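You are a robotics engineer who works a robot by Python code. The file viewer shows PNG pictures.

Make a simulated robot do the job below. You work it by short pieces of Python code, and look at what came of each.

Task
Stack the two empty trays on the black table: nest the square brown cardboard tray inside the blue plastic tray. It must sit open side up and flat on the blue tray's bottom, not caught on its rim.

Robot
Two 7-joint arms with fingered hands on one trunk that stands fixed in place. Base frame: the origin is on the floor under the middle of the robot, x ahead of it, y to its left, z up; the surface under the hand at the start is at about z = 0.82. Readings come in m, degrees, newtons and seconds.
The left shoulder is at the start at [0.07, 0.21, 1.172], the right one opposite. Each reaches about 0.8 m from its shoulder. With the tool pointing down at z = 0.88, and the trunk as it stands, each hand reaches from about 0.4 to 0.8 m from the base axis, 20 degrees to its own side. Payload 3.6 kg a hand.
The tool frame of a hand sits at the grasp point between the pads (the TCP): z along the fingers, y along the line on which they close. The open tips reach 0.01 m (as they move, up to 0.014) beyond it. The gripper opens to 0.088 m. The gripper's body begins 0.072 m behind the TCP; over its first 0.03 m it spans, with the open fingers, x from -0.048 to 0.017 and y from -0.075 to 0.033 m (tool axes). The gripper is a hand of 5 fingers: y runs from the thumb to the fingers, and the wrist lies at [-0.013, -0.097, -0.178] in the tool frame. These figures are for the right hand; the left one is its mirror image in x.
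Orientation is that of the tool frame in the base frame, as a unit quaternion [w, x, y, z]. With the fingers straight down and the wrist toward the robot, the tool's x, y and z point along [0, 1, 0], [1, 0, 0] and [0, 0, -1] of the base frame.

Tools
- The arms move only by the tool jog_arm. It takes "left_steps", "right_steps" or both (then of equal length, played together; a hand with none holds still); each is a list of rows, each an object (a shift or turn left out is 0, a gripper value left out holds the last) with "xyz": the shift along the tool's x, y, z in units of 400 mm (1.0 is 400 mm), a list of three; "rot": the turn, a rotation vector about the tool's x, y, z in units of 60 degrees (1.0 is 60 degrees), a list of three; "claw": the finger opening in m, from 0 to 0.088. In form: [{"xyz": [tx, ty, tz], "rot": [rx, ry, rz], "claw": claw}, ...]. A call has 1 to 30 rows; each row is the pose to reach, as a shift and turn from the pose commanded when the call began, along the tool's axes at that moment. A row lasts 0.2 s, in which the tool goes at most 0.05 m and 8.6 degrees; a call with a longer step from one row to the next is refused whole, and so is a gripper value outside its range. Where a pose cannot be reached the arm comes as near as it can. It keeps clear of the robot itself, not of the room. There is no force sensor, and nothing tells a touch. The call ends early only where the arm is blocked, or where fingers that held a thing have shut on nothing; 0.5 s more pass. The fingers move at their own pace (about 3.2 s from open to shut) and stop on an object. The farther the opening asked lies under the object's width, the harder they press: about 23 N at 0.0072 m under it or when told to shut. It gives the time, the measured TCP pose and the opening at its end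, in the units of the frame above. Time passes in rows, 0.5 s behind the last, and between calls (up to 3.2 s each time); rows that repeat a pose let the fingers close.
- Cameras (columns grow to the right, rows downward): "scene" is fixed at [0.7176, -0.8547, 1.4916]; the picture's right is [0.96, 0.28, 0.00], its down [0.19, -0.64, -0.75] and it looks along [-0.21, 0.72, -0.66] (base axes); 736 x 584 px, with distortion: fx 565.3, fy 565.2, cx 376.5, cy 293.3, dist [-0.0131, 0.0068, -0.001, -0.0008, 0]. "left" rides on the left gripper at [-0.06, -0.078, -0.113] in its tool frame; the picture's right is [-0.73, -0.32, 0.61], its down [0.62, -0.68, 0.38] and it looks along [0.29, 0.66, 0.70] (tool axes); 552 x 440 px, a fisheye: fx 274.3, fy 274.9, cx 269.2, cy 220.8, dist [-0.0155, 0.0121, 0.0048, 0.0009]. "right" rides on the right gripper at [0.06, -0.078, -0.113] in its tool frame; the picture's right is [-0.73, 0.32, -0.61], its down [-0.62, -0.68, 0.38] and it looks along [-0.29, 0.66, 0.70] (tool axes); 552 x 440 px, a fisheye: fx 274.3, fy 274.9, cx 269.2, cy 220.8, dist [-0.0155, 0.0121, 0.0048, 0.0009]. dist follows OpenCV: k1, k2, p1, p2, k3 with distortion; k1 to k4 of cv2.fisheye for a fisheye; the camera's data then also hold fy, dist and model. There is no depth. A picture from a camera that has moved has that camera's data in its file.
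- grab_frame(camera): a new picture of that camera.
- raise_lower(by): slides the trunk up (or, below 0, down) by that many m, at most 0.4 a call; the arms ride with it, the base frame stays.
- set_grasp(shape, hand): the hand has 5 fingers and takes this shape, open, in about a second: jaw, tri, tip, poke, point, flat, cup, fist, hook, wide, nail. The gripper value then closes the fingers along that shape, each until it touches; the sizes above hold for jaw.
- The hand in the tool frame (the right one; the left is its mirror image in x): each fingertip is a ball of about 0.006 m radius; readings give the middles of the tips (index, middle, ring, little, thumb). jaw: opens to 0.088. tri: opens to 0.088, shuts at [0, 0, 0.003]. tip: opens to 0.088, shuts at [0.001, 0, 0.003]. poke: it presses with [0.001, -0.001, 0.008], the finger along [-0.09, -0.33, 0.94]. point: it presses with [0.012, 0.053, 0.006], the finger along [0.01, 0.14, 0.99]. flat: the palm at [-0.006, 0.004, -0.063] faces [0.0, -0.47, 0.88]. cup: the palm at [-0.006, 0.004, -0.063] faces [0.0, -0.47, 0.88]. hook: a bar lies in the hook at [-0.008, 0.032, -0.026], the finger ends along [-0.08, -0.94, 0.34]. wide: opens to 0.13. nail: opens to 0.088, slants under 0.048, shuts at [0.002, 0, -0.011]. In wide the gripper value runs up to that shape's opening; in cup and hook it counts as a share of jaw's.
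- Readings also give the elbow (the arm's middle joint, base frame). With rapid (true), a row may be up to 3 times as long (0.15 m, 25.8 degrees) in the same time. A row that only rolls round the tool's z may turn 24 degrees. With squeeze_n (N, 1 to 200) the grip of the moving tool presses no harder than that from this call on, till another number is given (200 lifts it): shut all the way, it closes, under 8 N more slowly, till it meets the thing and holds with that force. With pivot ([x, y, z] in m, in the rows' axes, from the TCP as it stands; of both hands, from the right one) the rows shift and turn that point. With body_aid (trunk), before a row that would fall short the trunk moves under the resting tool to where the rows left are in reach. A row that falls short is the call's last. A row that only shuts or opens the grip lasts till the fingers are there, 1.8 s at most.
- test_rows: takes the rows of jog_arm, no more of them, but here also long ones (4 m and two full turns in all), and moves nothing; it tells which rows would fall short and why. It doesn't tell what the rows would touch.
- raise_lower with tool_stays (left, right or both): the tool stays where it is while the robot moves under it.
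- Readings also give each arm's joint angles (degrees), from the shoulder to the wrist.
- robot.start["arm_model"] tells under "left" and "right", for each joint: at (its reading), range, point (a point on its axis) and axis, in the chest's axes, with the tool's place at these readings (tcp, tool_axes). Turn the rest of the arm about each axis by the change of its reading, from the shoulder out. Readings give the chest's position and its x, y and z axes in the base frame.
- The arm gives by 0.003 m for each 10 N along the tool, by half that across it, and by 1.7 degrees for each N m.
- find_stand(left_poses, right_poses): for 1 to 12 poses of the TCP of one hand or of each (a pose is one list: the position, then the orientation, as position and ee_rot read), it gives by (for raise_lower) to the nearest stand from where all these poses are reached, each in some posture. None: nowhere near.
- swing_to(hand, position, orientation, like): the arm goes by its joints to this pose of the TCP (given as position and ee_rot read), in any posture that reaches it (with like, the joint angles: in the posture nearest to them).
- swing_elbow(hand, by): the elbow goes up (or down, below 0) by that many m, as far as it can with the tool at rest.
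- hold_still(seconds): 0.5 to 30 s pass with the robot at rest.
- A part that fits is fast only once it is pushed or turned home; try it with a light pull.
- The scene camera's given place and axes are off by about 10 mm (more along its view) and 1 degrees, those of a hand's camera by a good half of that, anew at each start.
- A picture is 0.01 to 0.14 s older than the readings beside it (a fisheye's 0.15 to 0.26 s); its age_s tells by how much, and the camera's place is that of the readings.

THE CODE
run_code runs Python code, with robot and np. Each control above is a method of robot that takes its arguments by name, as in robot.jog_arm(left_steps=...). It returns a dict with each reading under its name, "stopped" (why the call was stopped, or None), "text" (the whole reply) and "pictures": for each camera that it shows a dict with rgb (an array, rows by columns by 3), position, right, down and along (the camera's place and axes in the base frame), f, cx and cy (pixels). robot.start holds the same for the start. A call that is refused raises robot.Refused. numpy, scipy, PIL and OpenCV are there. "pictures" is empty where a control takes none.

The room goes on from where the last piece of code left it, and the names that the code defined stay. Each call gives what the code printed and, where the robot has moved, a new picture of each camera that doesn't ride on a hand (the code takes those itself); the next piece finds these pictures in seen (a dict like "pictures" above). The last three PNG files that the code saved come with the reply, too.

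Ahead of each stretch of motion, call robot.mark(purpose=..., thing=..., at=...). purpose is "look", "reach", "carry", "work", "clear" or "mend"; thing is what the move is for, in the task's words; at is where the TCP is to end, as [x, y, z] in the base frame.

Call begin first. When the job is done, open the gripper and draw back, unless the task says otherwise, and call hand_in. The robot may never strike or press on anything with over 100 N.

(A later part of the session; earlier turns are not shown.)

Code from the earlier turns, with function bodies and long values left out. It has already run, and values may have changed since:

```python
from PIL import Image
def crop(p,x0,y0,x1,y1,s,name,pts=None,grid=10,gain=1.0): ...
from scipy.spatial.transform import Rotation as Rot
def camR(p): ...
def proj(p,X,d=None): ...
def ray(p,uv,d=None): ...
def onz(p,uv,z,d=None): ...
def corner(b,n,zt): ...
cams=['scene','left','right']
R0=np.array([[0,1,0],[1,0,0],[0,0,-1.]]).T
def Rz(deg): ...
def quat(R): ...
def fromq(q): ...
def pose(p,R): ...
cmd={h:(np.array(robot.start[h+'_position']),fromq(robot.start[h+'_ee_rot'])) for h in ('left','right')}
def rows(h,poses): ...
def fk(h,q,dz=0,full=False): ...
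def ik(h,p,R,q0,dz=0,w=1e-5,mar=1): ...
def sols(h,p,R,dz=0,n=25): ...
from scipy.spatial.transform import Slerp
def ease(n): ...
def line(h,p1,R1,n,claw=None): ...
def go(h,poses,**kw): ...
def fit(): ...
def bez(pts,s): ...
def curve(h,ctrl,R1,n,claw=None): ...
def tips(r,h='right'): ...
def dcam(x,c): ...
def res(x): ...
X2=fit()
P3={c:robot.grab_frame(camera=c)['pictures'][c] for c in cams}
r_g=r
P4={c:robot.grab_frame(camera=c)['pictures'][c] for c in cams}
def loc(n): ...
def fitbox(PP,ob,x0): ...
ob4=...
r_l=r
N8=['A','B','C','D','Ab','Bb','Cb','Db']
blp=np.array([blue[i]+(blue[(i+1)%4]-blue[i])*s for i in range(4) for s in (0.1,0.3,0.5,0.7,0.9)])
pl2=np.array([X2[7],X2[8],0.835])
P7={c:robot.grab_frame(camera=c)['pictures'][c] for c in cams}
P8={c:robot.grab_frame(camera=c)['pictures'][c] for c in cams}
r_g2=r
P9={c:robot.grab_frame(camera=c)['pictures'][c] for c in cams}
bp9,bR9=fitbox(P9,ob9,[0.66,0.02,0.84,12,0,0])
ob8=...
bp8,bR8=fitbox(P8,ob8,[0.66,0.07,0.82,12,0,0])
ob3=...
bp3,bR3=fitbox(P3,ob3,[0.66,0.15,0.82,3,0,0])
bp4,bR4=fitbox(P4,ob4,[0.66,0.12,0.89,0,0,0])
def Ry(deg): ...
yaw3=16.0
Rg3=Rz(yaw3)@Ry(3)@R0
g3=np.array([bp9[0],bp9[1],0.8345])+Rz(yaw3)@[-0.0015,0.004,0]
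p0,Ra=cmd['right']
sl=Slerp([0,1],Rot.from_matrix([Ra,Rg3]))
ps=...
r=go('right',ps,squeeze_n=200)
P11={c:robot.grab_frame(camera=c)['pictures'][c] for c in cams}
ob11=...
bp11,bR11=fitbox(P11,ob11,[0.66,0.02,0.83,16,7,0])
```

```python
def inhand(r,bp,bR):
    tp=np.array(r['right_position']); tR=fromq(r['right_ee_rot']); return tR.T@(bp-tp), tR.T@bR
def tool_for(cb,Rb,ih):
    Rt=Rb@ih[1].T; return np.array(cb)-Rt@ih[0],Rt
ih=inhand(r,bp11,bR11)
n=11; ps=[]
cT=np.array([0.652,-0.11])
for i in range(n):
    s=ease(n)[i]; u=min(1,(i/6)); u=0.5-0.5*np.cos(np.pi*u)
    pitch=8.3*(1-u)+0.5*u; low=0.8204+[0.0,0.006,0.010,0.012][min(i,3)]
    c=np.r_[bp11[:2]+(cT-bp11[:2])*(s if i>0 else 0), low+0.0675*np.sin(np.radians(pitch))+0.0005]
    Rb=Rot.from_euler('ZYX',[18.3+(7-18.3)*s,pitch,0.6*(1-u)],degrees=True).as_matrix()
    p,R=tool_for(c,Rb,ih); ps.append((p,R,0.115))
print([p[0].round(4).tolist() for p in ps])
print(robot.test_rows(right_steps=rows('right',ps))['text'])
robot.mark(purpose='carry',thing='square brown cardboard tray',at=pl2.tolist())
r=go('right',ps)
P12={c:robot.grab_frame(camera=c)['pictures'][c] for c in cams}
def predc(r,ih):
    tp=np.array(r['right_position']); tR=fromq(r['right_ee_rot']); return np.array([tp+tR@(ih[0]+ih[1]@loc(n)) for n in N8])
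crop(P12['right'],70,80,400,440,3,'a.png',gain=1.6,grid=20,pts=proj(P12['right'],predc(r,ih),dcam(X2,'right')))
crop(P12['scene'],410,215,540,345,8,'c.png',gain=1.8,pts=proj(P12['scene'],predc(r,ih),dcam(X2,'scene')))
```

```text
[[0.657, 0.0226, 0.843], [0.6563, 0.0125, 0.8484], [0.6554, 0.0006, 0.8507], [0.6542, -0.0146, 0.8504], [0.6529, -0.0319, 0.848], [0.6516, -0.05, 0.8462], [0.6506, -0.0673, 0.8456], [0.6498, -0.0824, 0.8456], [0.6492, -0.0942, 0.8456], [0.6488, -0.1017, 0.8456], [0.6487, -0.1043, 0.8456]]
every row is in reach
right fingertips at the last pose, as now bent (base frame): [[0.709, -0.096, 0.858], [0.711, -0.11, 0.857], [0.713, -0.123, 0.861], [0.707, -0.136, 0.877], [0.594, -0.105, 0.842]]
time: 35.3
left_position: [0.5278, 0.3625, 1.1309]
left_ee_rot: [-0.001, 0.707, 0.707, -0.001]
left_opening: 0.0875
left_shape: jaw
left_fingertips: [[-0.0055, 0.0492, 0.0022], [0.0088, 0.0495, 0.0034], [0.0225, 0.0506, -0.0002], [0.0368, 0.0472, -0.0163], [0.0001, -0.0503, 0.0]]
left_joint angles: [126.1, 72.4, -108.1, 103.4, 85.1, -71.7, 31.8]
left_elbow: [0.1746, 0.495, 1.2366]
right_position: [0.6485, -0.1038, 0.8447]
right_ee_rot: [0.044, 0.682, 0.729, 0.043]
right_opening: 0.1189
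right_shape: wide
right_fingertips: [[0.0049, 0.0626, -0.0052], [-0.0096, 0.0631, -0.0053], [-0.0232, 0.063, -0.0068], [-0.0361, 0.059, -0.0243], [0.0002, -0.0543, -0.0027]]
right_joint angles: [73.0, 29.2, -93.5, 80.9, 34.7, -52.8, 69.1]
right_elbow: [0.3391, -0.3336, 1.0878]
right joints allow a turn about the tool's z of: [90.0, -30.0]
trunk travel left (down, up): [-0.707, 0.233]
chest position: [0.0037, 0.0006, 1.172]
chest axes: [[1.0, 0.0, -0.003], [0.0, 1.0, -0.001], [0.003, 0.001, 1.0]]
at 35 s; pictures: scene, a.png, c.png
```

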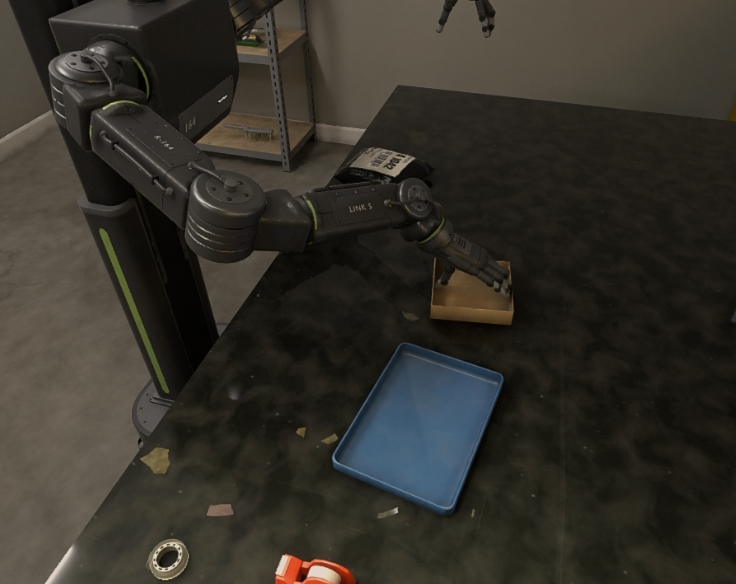

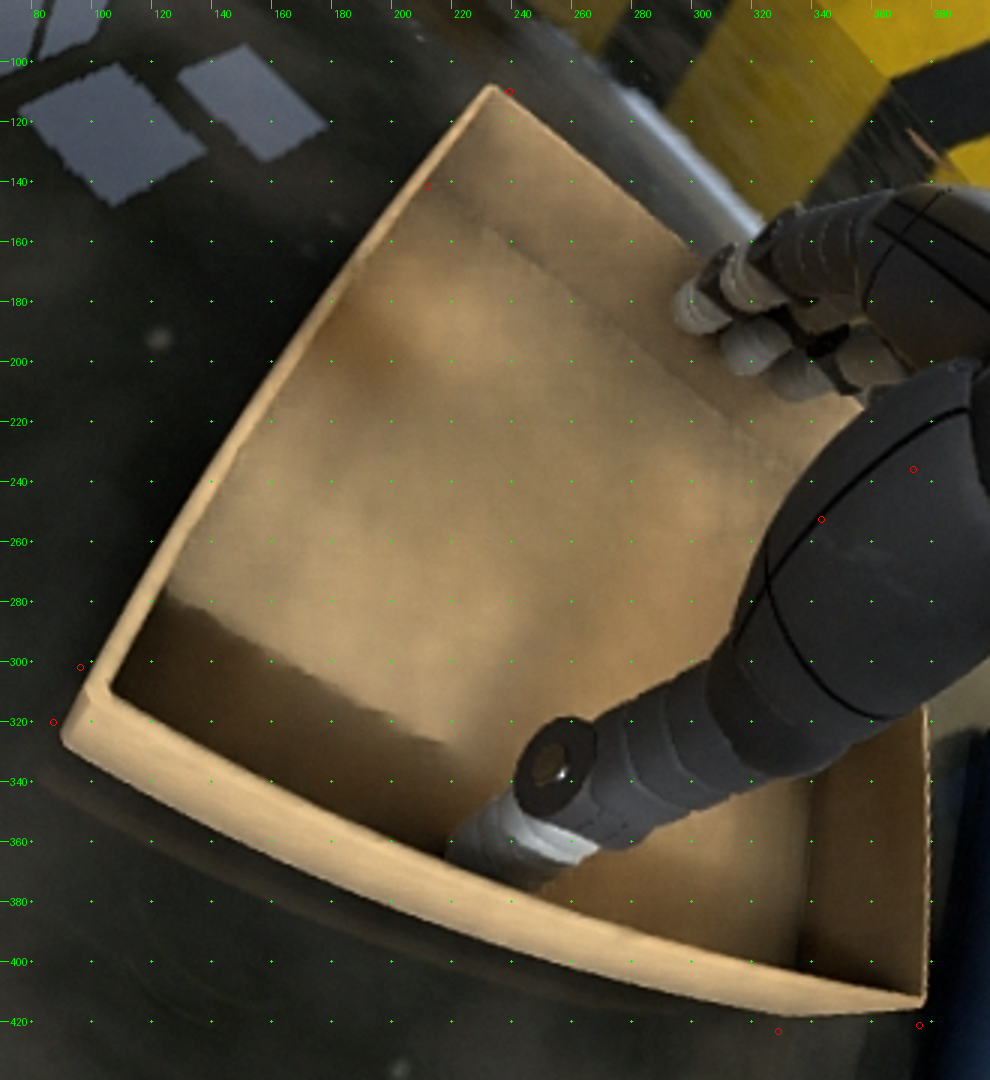

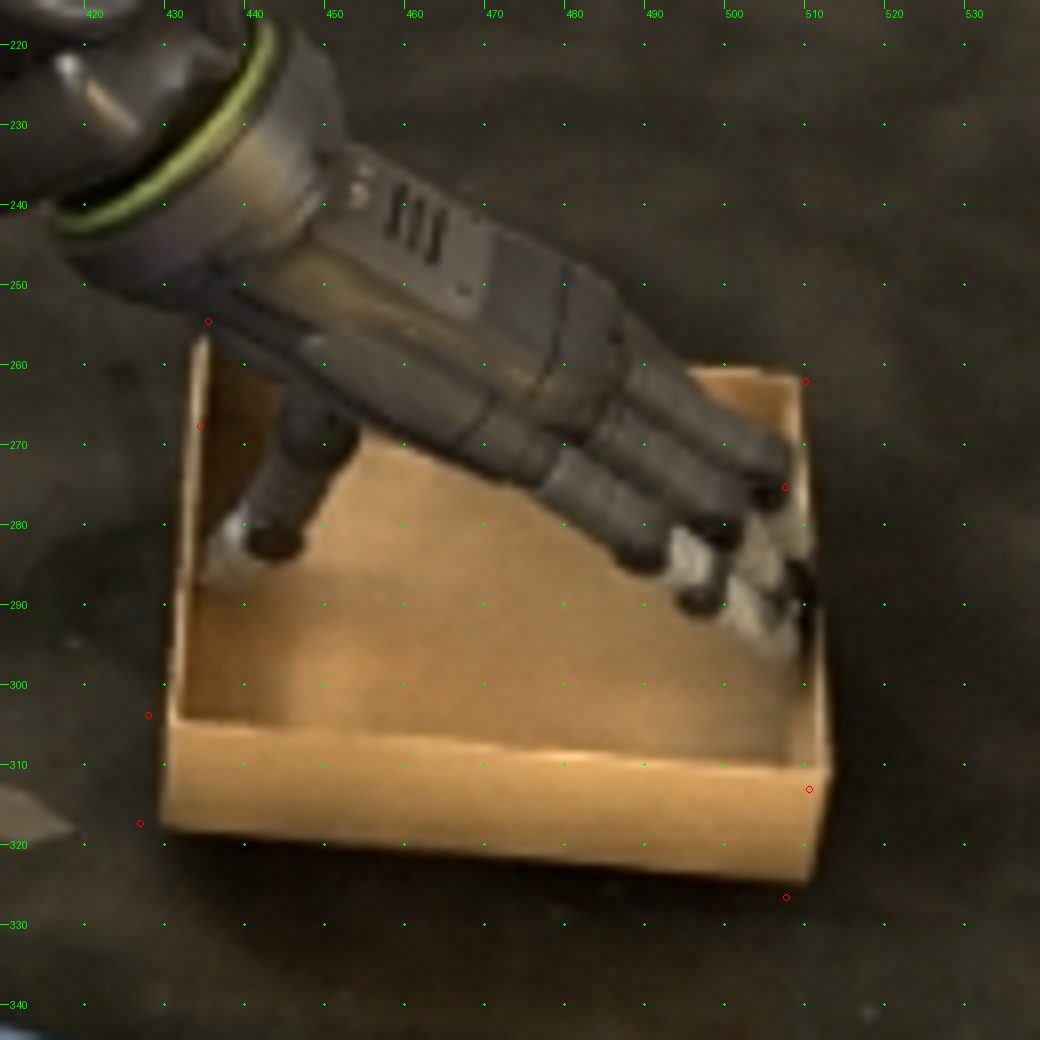

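```python
ob12={'right':{'B':(233.5,106.7),'A':(99.5,311),'Ab':(89,326.5),'D':(378,415.5)},
'scene':{'B':(509.7,261.3),'C':(513.6,311.2),'Cb':(510.7,324.9),'D':(430.4,304.8),'Db':(429.2,318)}}
bp12,bR12=fitbox(P12,ob12,[0.65,-0.11,0.83,8,0,0])
print((tips(r)-bp12)@bR12)
ih=inhand(r,bp12,bR12)
Rb=Rz(np.degrees(X2[9])); cb=np.array([X2[7],X2[8],X2[0]+0.003])
pt,Rt=tool_for(cb,Rb,ih)
h4=pt+[0,0,0.033]
p0=cmd['right'][0]
ps=curve('right',[p0+[0,-0.02,0.055],np.r_[(p0[:2]+h4[:2])/2,p0[2]+0.04],h4+[0,0.03,0.012],h4],Rt,12)
for p,R,_ in ps:
    cs=np.array([p+R@(ih[0]+ih[1]@loc(n)) for n in N8]); print(p.round(3),'ymin',cs[:,1].min().round(3),'zmin',cs[:,2].min().round(3))
t=robot.test_rows(right_steps=rows('right',ps))['text']; print(t)
if ((tips(r)-bp12)@bR12)[:2,2].max()<0.027 and t.startswith('every'):
    robot.mark(purpose='carry',thing='square brown cardboard tray',at=pt.tolist())
    r=go('right',ps)
    P13={c:robot.grab_frame(camera=c)['pictures'][c] for c in cams}
    crop(P13['right'],10,80,410,440,3,'a.png',gain=1.4,grid=20,pts=proj(P13['right'],np.r_[predc(r,ih),blp],dcam(X2,'right')))
    crop(P13['scene'],320,330,515,525,6,'c.png',gain=1.5,pts=proj(P13['scene'],np.r_[predc(r,ih),blp],dcam(X2,'scene')))
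```

```text
box [ 0.6528 -0.1084  0.8328  9.4493  0.114  -0.1013] res [ 0.5  0.1 -0.7 -0.1  0.4  0.2  0.1 -0.8 -0.5 -0.6 -0.6  0.5 -0.6  0.3 -0.1  0.1  0.   0.4]
[[ 0.0581  0.0041  0.0248]
 [ 0.0572 -0.0104  0.0251]
 [ 0.0555 -0.0239  0.0266]
 [ 0.0481 -0.0361  0.0435]
 [-0.0575  0.0107  0.0078]]
[ 0.649 -0.106  0.85 ] ymin -0.188 zmin 0.838
[ 0.648 -0.115  0.862] ymin -0.197 zmin 0.849
[ 0.647 -0.135  0.873] ymin -0.215 zmin 0.861
[ 0.645 -0.165  0.881] ymin -0.243 zmin 0.869
[ 0.643 -0.2    0.884] ymin -0.276 zmin 0.872
[ 0.64  -0.238  0.885] ymin -0.311 zmin 0.872
[ 0.637 -0.275  0.883] ymin -0.351 zmin 0.871
[ 0.635 -0.311  0.88 ] ymin -0.388 zmin 0.868
[ 0.633 -0.341  0.877] ymin -0.421 zmin 0.865
[ 0.632 -0.364  0.873] ymin -0.445 zmin 0.861
[ 0.631 -0.378  0.87 ] ymin -0.46 zmin 0.858
[ 0.631 -0.383  0.868] ymin -0.465 zmin 0.856
every row is in reach
right fingertips at the last pose, as now bent (base frame): [[0.692, -0.392, 0.88], [0.689, -0.406, 0.881], [0.685, -0.42, 0.882], [0.676, -0.431, 0.9], [0.578, -0.369, 0.864]]
time: 39.2
left_position: [0.5273, 0.3608, 1.1309]
left_ee_rot: [-0.001, 0.707, 0.707, -0.001]
left_opening: 0.0875
left_shape: jaw
left_fingertips: [[-0.0055, 0.0492, 0.0022], [0.0088, 0.0495, 0.0034], [0.0225, 0.0506, -0.0002], [0.0368, 0.0472, -0.0163], [0.0001, -0.0503, 0.0]]
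left_joint angles: [126.1, 72.3, -108.1, 103.3, 85.2, -71.7, 31.8]
left_elbow: [0.1711, 0.4957, 1.237]
right_position: [0.6329, -0.3805, 0.8669]
right_ee_rot: [0.051, 0.787, 0.613, 0.036]
right_opening: 0.1016
right_shape: wide
right_fingertips: [[0.0054, 0.0615, -0.0059], [-0.0091, 0.0626, -0.0033], [-0.0232, 0.063, -0.0068], [-0.0361, 0.059, -0.0243], [-0.0028, -0.0555, -0.0036]]
right_joint angles: [75.0, 58.2, -93.5, 82.3, 43.9, -43.7, 61.8]
right_elbow: [0.2526, -0.456, 1.12]
right joints allow a turn about the tool's z of: [100.0, -20.0]
trunk travel left (down, up): [-0.707, 0.233]
chest position: [0.0034, 0.0002, 1.1716]
chest axes: [[1.0, 0.0, -0.0027], [0.0, 1.0, -0.0001], [0.0027, 0.0001, 1.0]]
at 39 s; pictures: scene, a.png, c.png
```

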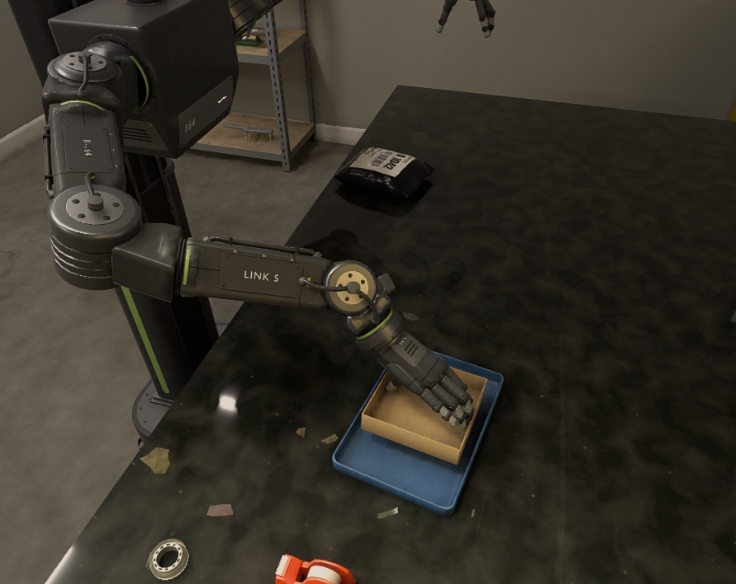

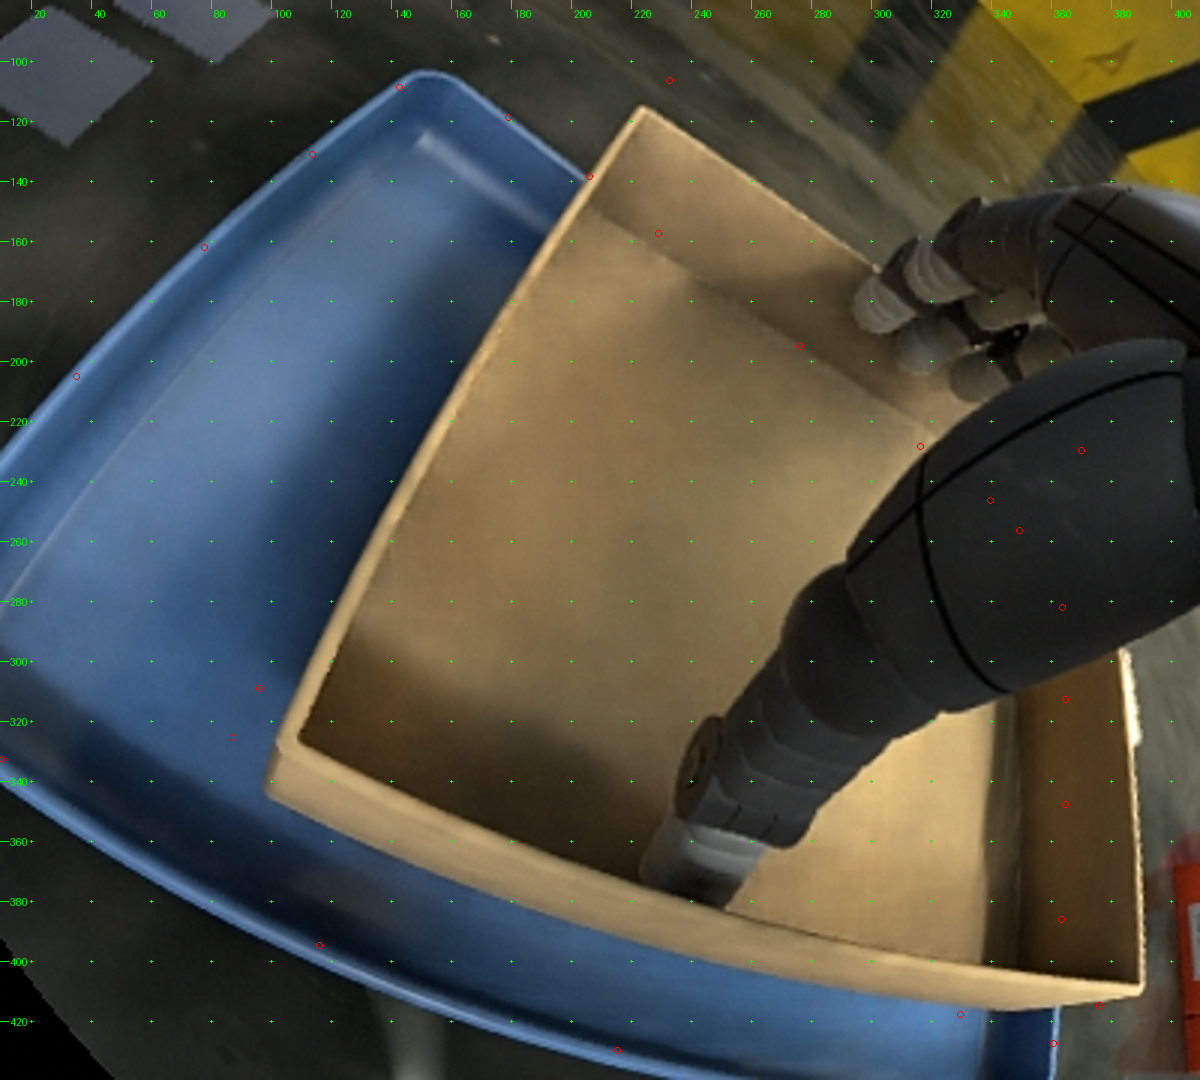

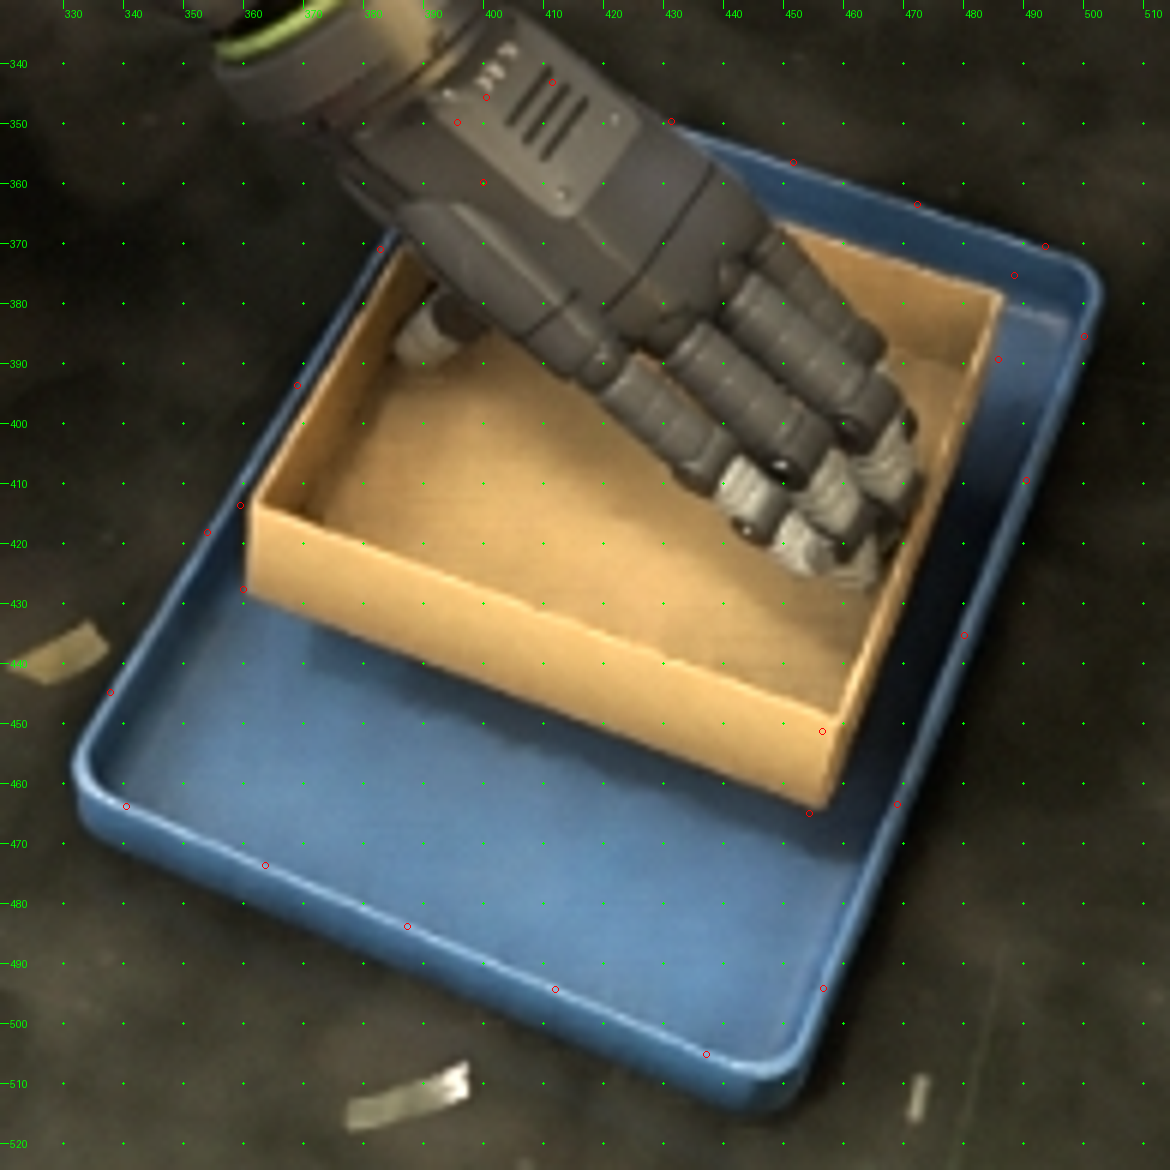

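```python
ob13={'right':{'B':(223.5,113.8),'A':(101.5,327.5),'Ab':(97,344.5),'D':(391,411.5)},
'scene':{'B':(486.8,378.3),'C':(460,450.3),'Cb':(457,464.5),'D':(360.8,413.3),'Db':(360.7,428)}}
bp13,bR13=fitbox(P13,ob13,[0.63,-0.38,0.85,-5,0,0])
fitbox(P13,{'scene':ob13['scene']},[0.63,-0.38,0.85,-5,0,0]);fitbox(P13,{'right':ob13['right']},[0.63,-0.38,0.85,-5,0,0])
print((tips(r)-bp13)@bR13)
print(cmd['right'][0],Rot.from_matrix(cmd['right'][1]@R0.T).as_euler('ZYX',degrees=True),Rot.from_matrix(fromq(r['right_ee_rot'])@R0.T).as_euler('ZYX',degrees=True))
ih=inhand(r,bp13,bR13)
pt,Rt=tool_for(cb,Rb,ih); print(pt,Rot.from_matrix(Rt@R0.T).as_euler('ZYX',degrees=True))
print((np.array([bp13+bR13@loc(n) for n in N8])-cb)@Rb)
print(robot.test_rows(right_steps=rows('right',[(pt,Rt,None)]))['text'])
```

```text
box [ 0.6341 -0.3895  0.8551 -6.3445  1.3729 -4.5564] res [-0.3  0.6  0.4  0.5 -0.3 -1.2 -0.2 -1.8 -0.7 -1.1 -1.  -1.  -1.3 -0.2 -0.9 -0.1 -1.5  0.4]
box [ 0.6351 -0.3881  0.8529 -6.3434  2.0581 -4.6401] res [ 0.1 -0.2  0.1 -0.3 -0.5  0.3  0.5 -0.1 -0.3  0.3]
box [ 0.6336 -0.3895  0.8555 -6.538   1.4017 -4.4829] res [ 0.5  0.6 -0.   0.8 -0.7 -0.9  0.3 -0.7]
[[ 0.0577  0.0039  0.027 ]
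 [ 0.0572 -0.0105  0.0235]
 [ 0.0551 -0.0246  0.0259]
 [ 0.0469 -0.0378  0.0417]
 [-0.0577  0.013   0.0081]]
[ 0.6309 -0.3826  0.8683] [-14.2734  -7.1496  -0.2045] [-14.1483  -7.1536  -0.3388]
[ 0.6324 -0.3802  0.8357] [-17.1242  -7.8671   4.4065]
[[-0.069   0.0661  0.0589]
 [ 0.0659  0.0716  0.0557]
 [ 0.0716 -0.0634  0.0664]
 [-0.0633 -0.0688  0.0697]
 [-0.0697  0.0636  0.028 ]
 [ 0.0652  0.0691  0.0248]
 [ 0.0709 -0.0659  0.0355]
 [-0.064  -0.0713  0.0388]]
every row is in reach
right fingertips at the last pose, as now bent (base frame): [[0.691, -0.393, 0.85], [0.689, -0.407, 0.847], [0.685, -0.42, 0.849], [0.675, -0.432, 0.865], [0.579, -0.365, 0.831]]
at 41 s; pictures: scene
```

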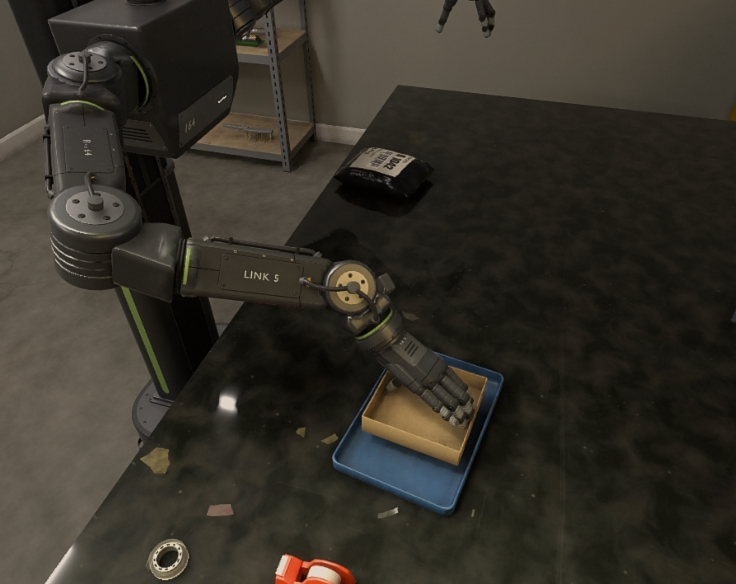

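```python
robot.mark(purpose='carry',thing='square brown cardboard tray',at=pt.tolist())
pf=pt+[0,0,0.0005]
ps=line('right',pf,Rt,6)+[(pf,Rt,0.088)]
r=go('right',ps)
P14={c:robot.grab_frame(camera=c)['pictures'][c] for c in cams}
goal=np.array([cb+Rb@loc(n) for n in N8])
crop(P14['right'],10,60,410,440,3,'a.png',gain=1.4,grid=20,pts=proj(P14['right'],np.r_[goal,blp],dcam(X2,'right')))
crop(P14['scene'],320,330,515,525,6,'c.png',gain=1.5,pts=proj(P14['scene'],np.r_[goal,blp],dcam(X2,'scene')))
```

```text
time: 44.1
left_position: [0.5293, 0.3609, 1.1299]
left_ee_rot: [-0.002, 0.707, 0.707, -0.001]
left_opening: 0.0875
left_shape: jaw
left_fingertips: [[-0.0055, 0.0492, 0.0022], [0.0088, 0.0495, 0.0034], [0.0225, 0.0506, -0.0002], [0.0368, 0.0472, -0.0163], [0.0001, -0.0503, 0.0]]
left_joint angles: [126.0, 72.1, -108.2, 103.0, 85.2, -71.5, 31.8]
left_elbow: [0.1738, 0.4947, 1.2329]
right_position: [0.6343, -0.3811, 0.8389]
right_ee_rot: [0.026, 0.801, 0.595, 0.07]
right_opening: 0.085
right_shape: wide
right_fingertips: [[0.0051, 0.0474, 0.0035], [-0.0089, 0.0504, 0.0026], [-0.0227, 0.0507, -0.0003], [-0.0358, 0.048, -0.0161], [-0.0012, -0.0502, 0.0004]]
right_joint angles: [70.6, 57.3, -92.0, 79.1, 42.5, -38.4, 66.8]
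right_elbow: [0.2494, -0.4538, 1.1081]
right joints allow a turn about the tool's z of: [100.0, -20.0]
trunk travel left (down, up): [-0.707, 0.233]
chest position: [0.0035, 0.0005, 1.1716]
chest axes: [[1.0, 0.0002, -0.0027], [-0.0002, 1.0, -0.0004], [0.0027, 0.0004, 1.0]]
at 44 s; pictures: scene, a.png, c.png
```

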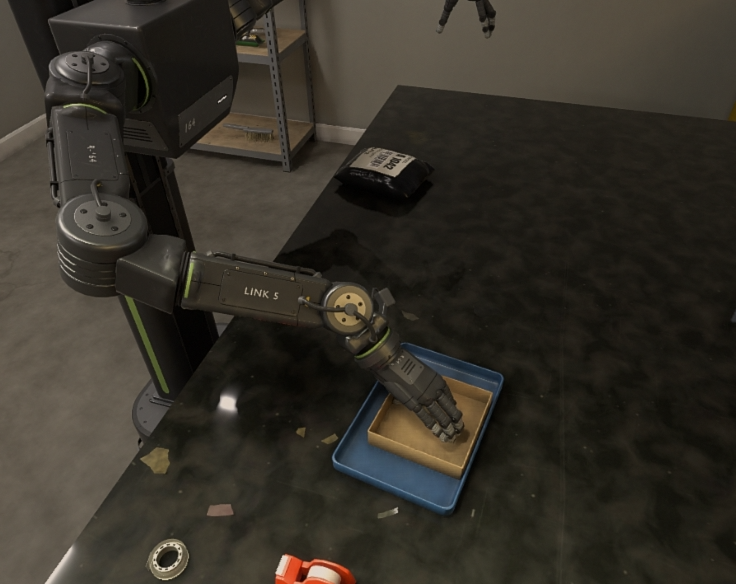

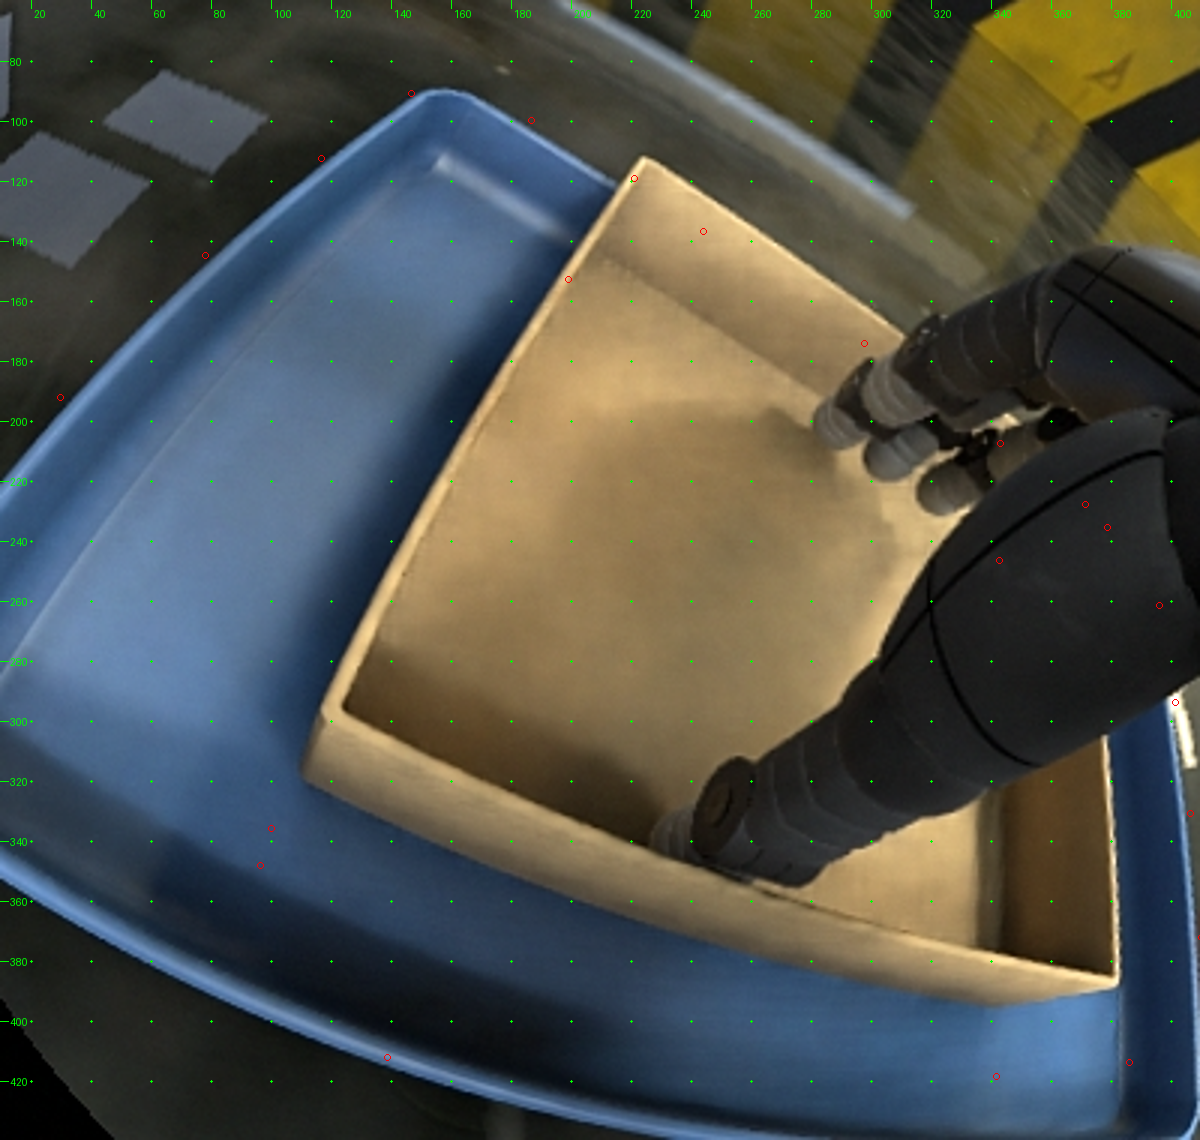

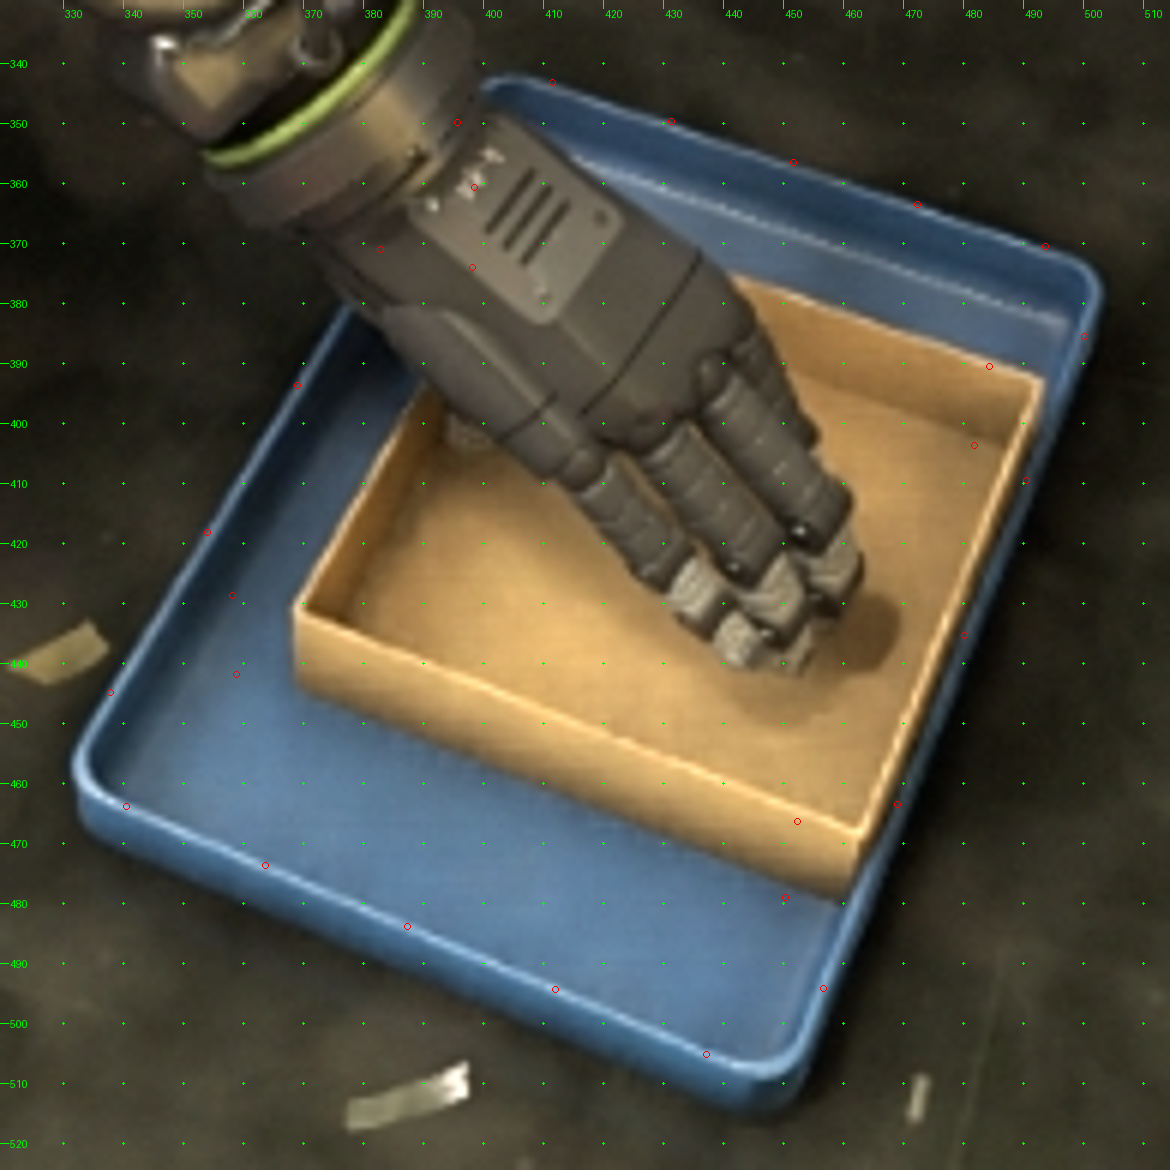

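```python
ob14={'right':{'B':(223.8,110.7),'A':(117,297),'Ab':(109.5,319),'D':(383,389)},
'scene':{'B':(493.6,392.5),'C':(463.3,469.3),'D':(367.8,431),'Db':(368.6,444)}}
bp14,bR14=fitbox(P14,ob14,[0.64,-0.39,0.825,-8,0,0])
b1=fitbox(P14,{'scene':ob14['scene']},[0.64,-0.39,0.825,-8,0,0]);b2=fitbox(P14,{'right':ob14['right']},[0.64,-0.39,0.825,-8,0,0])
print((tips(r)-bp14)@bR14)
for b in ((bp14,bR14),b1): print((np.array([b[0]+b[1]@loc(n) for n in N8[4:]])-cb)@Rb)
print(X2[10]/2, cmd['right'][0])
```

```text
box [ 0.6477 -0.3897  0.8225 -8.2537 -0.157  -0.1891] res [ 1.   0.  -1.1  0.4 -1.3 -0.3  1.4 -0.6  0.1  0.9  0.2  0.8  0.2  1.8 -0.2  1.9]
box [ 0.647  -0.3876  0.823  -8.3812  0.6208  0.2547] res [ 0.1 -0.  -0.1 -0.1  0.3  0.1 -0.3 -0. ]
box [ 0.648  -0.3898  0.8218 -8.1721 -0.066   0.1064] res [ 0.9  0.6 -0.1  0.6 -0.8 -0.4  0.1 -0.9]
[[ 0.0332  0.0046  0.0191]
 [ 0.034  -0.0097  0.0192]
 [ 0.032  -0.0236  0.021 ]
 [ 0.0253 -0.0371  0.0352]
 [-0.0638  0.0131  0.0098]]
[[-0.0538  0.068  -0.0012]
 [ 0.0812  0.0689 -0.0009]
 [ 0.0821 -0.0666 -0.0004]
 [-0.0529 -0.0675 -0.0008]]
[[-0.0547  0.0701  0.0007]
 [ 0.0803  0.0708 -0.0008]
 [ 0.0809 -0.0647 -0.0014]
 [-0.0541 -0.0653  0.0001]]
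0.08444252820591622 [ 0.6324 -0.3802  0.8362]
at 44 s; pictures: none, as the robot has not moved
```

```python
p0,Rc=cmd['right']; ex=Rb[:,0]
pm=np.array(r['right_position']); base=np.r_[(p0[:2]+pm[:2])/2,0]
ps=[(base-ex*d+[0,0,z],Rc,None) for d,z in [(0.002,0.8415),(0.006,0.8435),(0.009,0.845)]]
robot.mark(purpose='mend',thing='square brown cardboard tray',at=ps[-1][0].tolist())
r=go('right',ps)
p0=cmd['right'][0]
end=np.array([0.53,-0.33,1.03])
robot.mark(purpose='clear',thing='square brown cardboard tray',at=end.tolist())
ps=curve('right',[p0+ex*0.022+[0,0,0.07],p0+[-0.01,0.005,0.14],end],Rz(-8)@R0,11)
ps=[(p,R,(0.13 if p[2]>0.92 else None)) for p,R,_ in ps]
th=np.array(r['right_fingertips'])
for p,R,_ in ps[:5]: print(((p+th@R.T-cb)@Rb)[[1,4]].round(4).tolist())
r=go('right',ps)
P15={c:robot.grab_frame(camera=c)['pictures'][c] for c in cams}
im=Image.fromarray(P15['right']['rgb']); im.resize((im.width*2,im.height*2),Image.LANCZOS).save('a.png')
crop(P15['scene'],320,330,515,525,6,'c.png',gain=1.5,pts=proj(P15['scene'],np.r_[goal,blp],dcam(X2,'scene')))
```

```text
time: 45.2
left_position: [0.5276, 0.3612, 1.1302]
left_ee_rot: [-0.001, 0.707, 0.707, -0.001]
left_opening: 0.0875
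left_shape: jaw
left_fingertips: [[-0.0055, 0.0492, 0.0022], [0.0088, 0.0495, 0.0034], [0.0225, 0.0506, -0.0002], [0.0368, 0.0472, -0.0163], [0.0001, -0.0503, 0.0]]
left_joint angles: [126.1, 72.3, -108.1, 103.2, 85.2, -71.7, 31.8]
left_elbow: [0.1719, 0.4941, 1.2345]
right_position: [0.6267, -0.3789, 0.8431]
right_ee_rot: [0.031, 0.801, 0.593, 0.073]
right_opening: 0.0893
right_shape: wide
right_fingertips: [[0.0051, 0.0489, 0.0024], [-0.0089, 0.0504, 0.0026], [-0.0227, 0.0507, -0.0003], [-0.0358, 0.048, -0.0161], [0.0007, -0.0517, 0.0006]]
right_joint angles: [69.9, 59.2, -91.4, 82.7, 39.5, -39.6, 69.4]
right_elbow: [0.2398, -0.4596, 1.1088]
right joints allow a turn about the tool's z of: [100.0, -20.0]
trunk travel left (down, up): [-0.707, 0.233]
chest position: [0.0032, 0.0002, 1.1715]
chest axes: [[1.0, 0.0, -0.0026], [0.0, 1.0, -0.0001], [0.0026, 0.0001, 1.0]]
[[0.0395, -0.0083, 0.0297], [-0.0596, 0.0157, 0.0187]]
[[0.0428, -0.0078, 0.0429], [-0.0566, 0.0153, 0.0326]]
[[0.0452, -0.0066, 0.0641], [-0.0547, 0.0149, 0.055]]
[[0.0429, -0.0043, 0.0913], [-0.0575, 0.0154, 0.0838]]
[[0.0328, -0.0001, 0.1206], [-0.0681, 0.0173, 0.1149]]
time: 48.3
left_position: [0.5278, 0.3611, 1.1303]
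left_ee_rot: [-0.001, 0.707, 0.707, -0.001]
left_opening: 0.0875
left_shape: jaw
left_fingertips: [[-0.0055, 0.0492, 0.0022], [0.0088, 0.0495, 0.0034], [0.0225, 0.0506, -0.0002], [0.0368, 0.0472, -0.0163], [0.0001, -0.0503, 0.0]]
left_joint angles: [126.0, 72.3, -108.1, 103.2, 85.1, -71.6, 31.8]
left_elbow: [0.17, 0.4936, 1.2341]
right_position: [0.5311, -0.3317, 1.029]
right_ee_rot: [0.0, 0.756, 0.655, 0.0]
right_opening: 0.1295
right_shape: wide
right_fingertips: [[0.0049, 0.0706, -0.0125], [-0.009, 0.0705, -0.0115], [-0.0232, 0.0707, -0.0137], [-0.0378, 0.0648, -0.0311], [0.0003, -0.0711, -0.013]]
right_joint angles: [93.2, 72.4, -87.1, 112.4, 64.6, -70.9, 52.0]
right_elbow: [0.191, -0.4933, 1.1783]
right joints allow a turn about the tool's z of: [60.0, -90.0]
trunk travel left (down, up): [-0.707, 0.233]
chest position: [0.0029, 0.0002, 1.1721]
chest axes: [[1.0, 0.0, -0.0023], [0.0, 1.0, -0.0001], [0.0023, 0.0001, 1.0]]
at 48 s; pictures: scene, a.png, c.png
```

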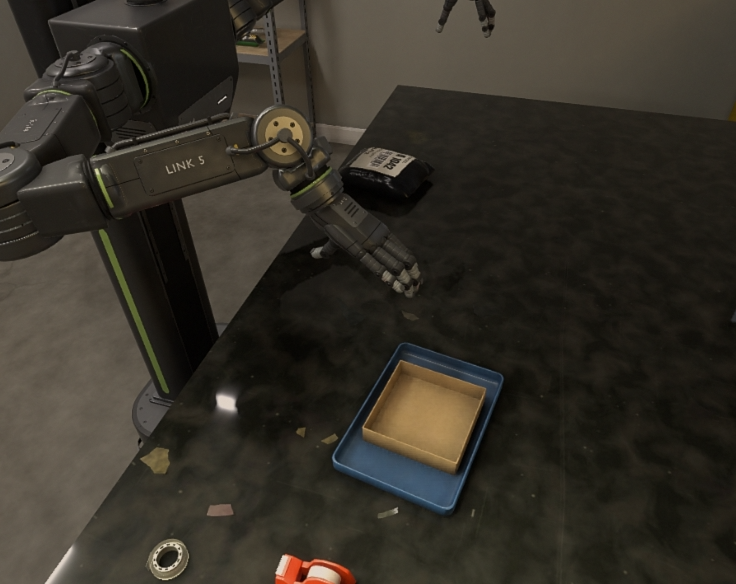

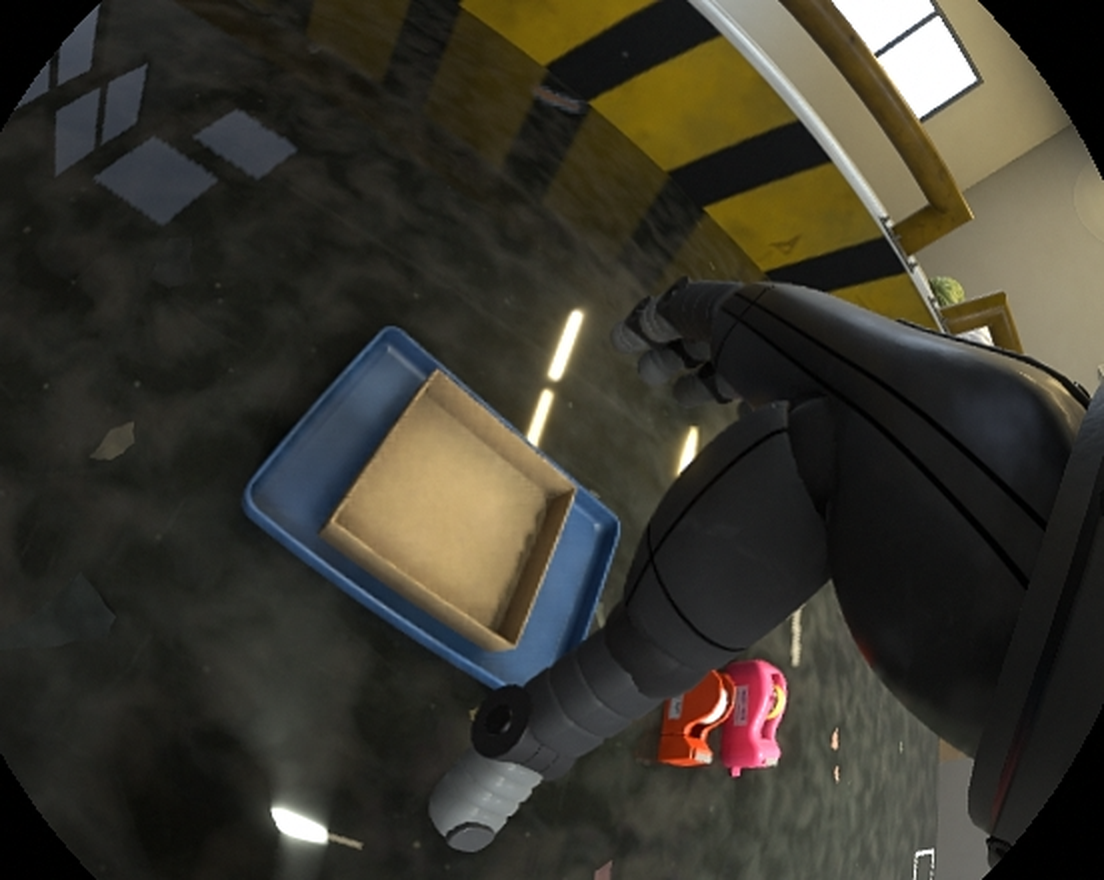

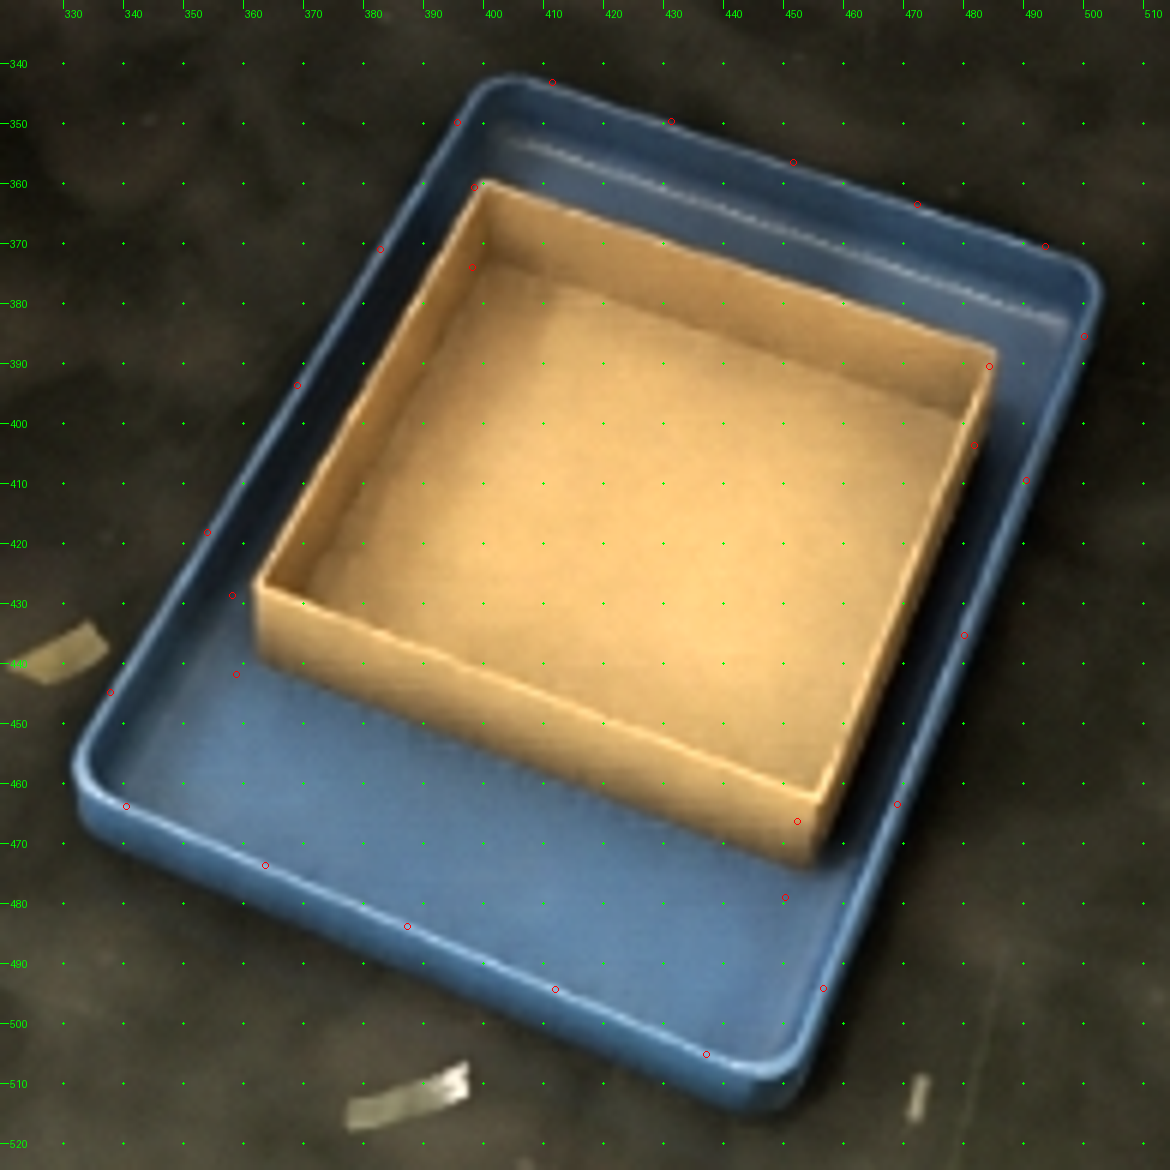

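```python
ob15={'scene':{'A':(399.3,358.8),'B':(485.9,387.3),'C':(456.4,463.2),'D':(361.3,426.8),'Db':(362,439.3),'Cb':(454.3,475.3)},
'right':{'B':(218.3,183.8),'C':(288.3,244),'D':(258,323.5),'Ab':(159,267.5)}}
b=fitbox(P15,ob15,[0.64,-0.39,0.825,-8,0,0])
print((np.array([b[0]+b[1]@loc(n) for n in N8[4:]])-cb)@Rb)
```

```text
box [ 0.6354 -0.3833  0.8238 -7.4087  0.5607  0.0792] res [ 0.2 -0.3 -0.3 -0.1 -0.3 -0.1 -0.   0.2 -0.3  0.7 -0.4  0.5 -0.1  0.1  0.3 -0.9  0.5  0.1 -1.  -0.6]
[[-0.068   0.0715  0.0012]
 [ 0.067   0.0744 -0.0001]
 [ 0.07   -0.061  -0.0003]
 [-0.0651 -0.064   0.001 ]]
at 48 s; pictures: none, as the robot has not moved
```

Request:
hand_in()

```text
Handed in.
```

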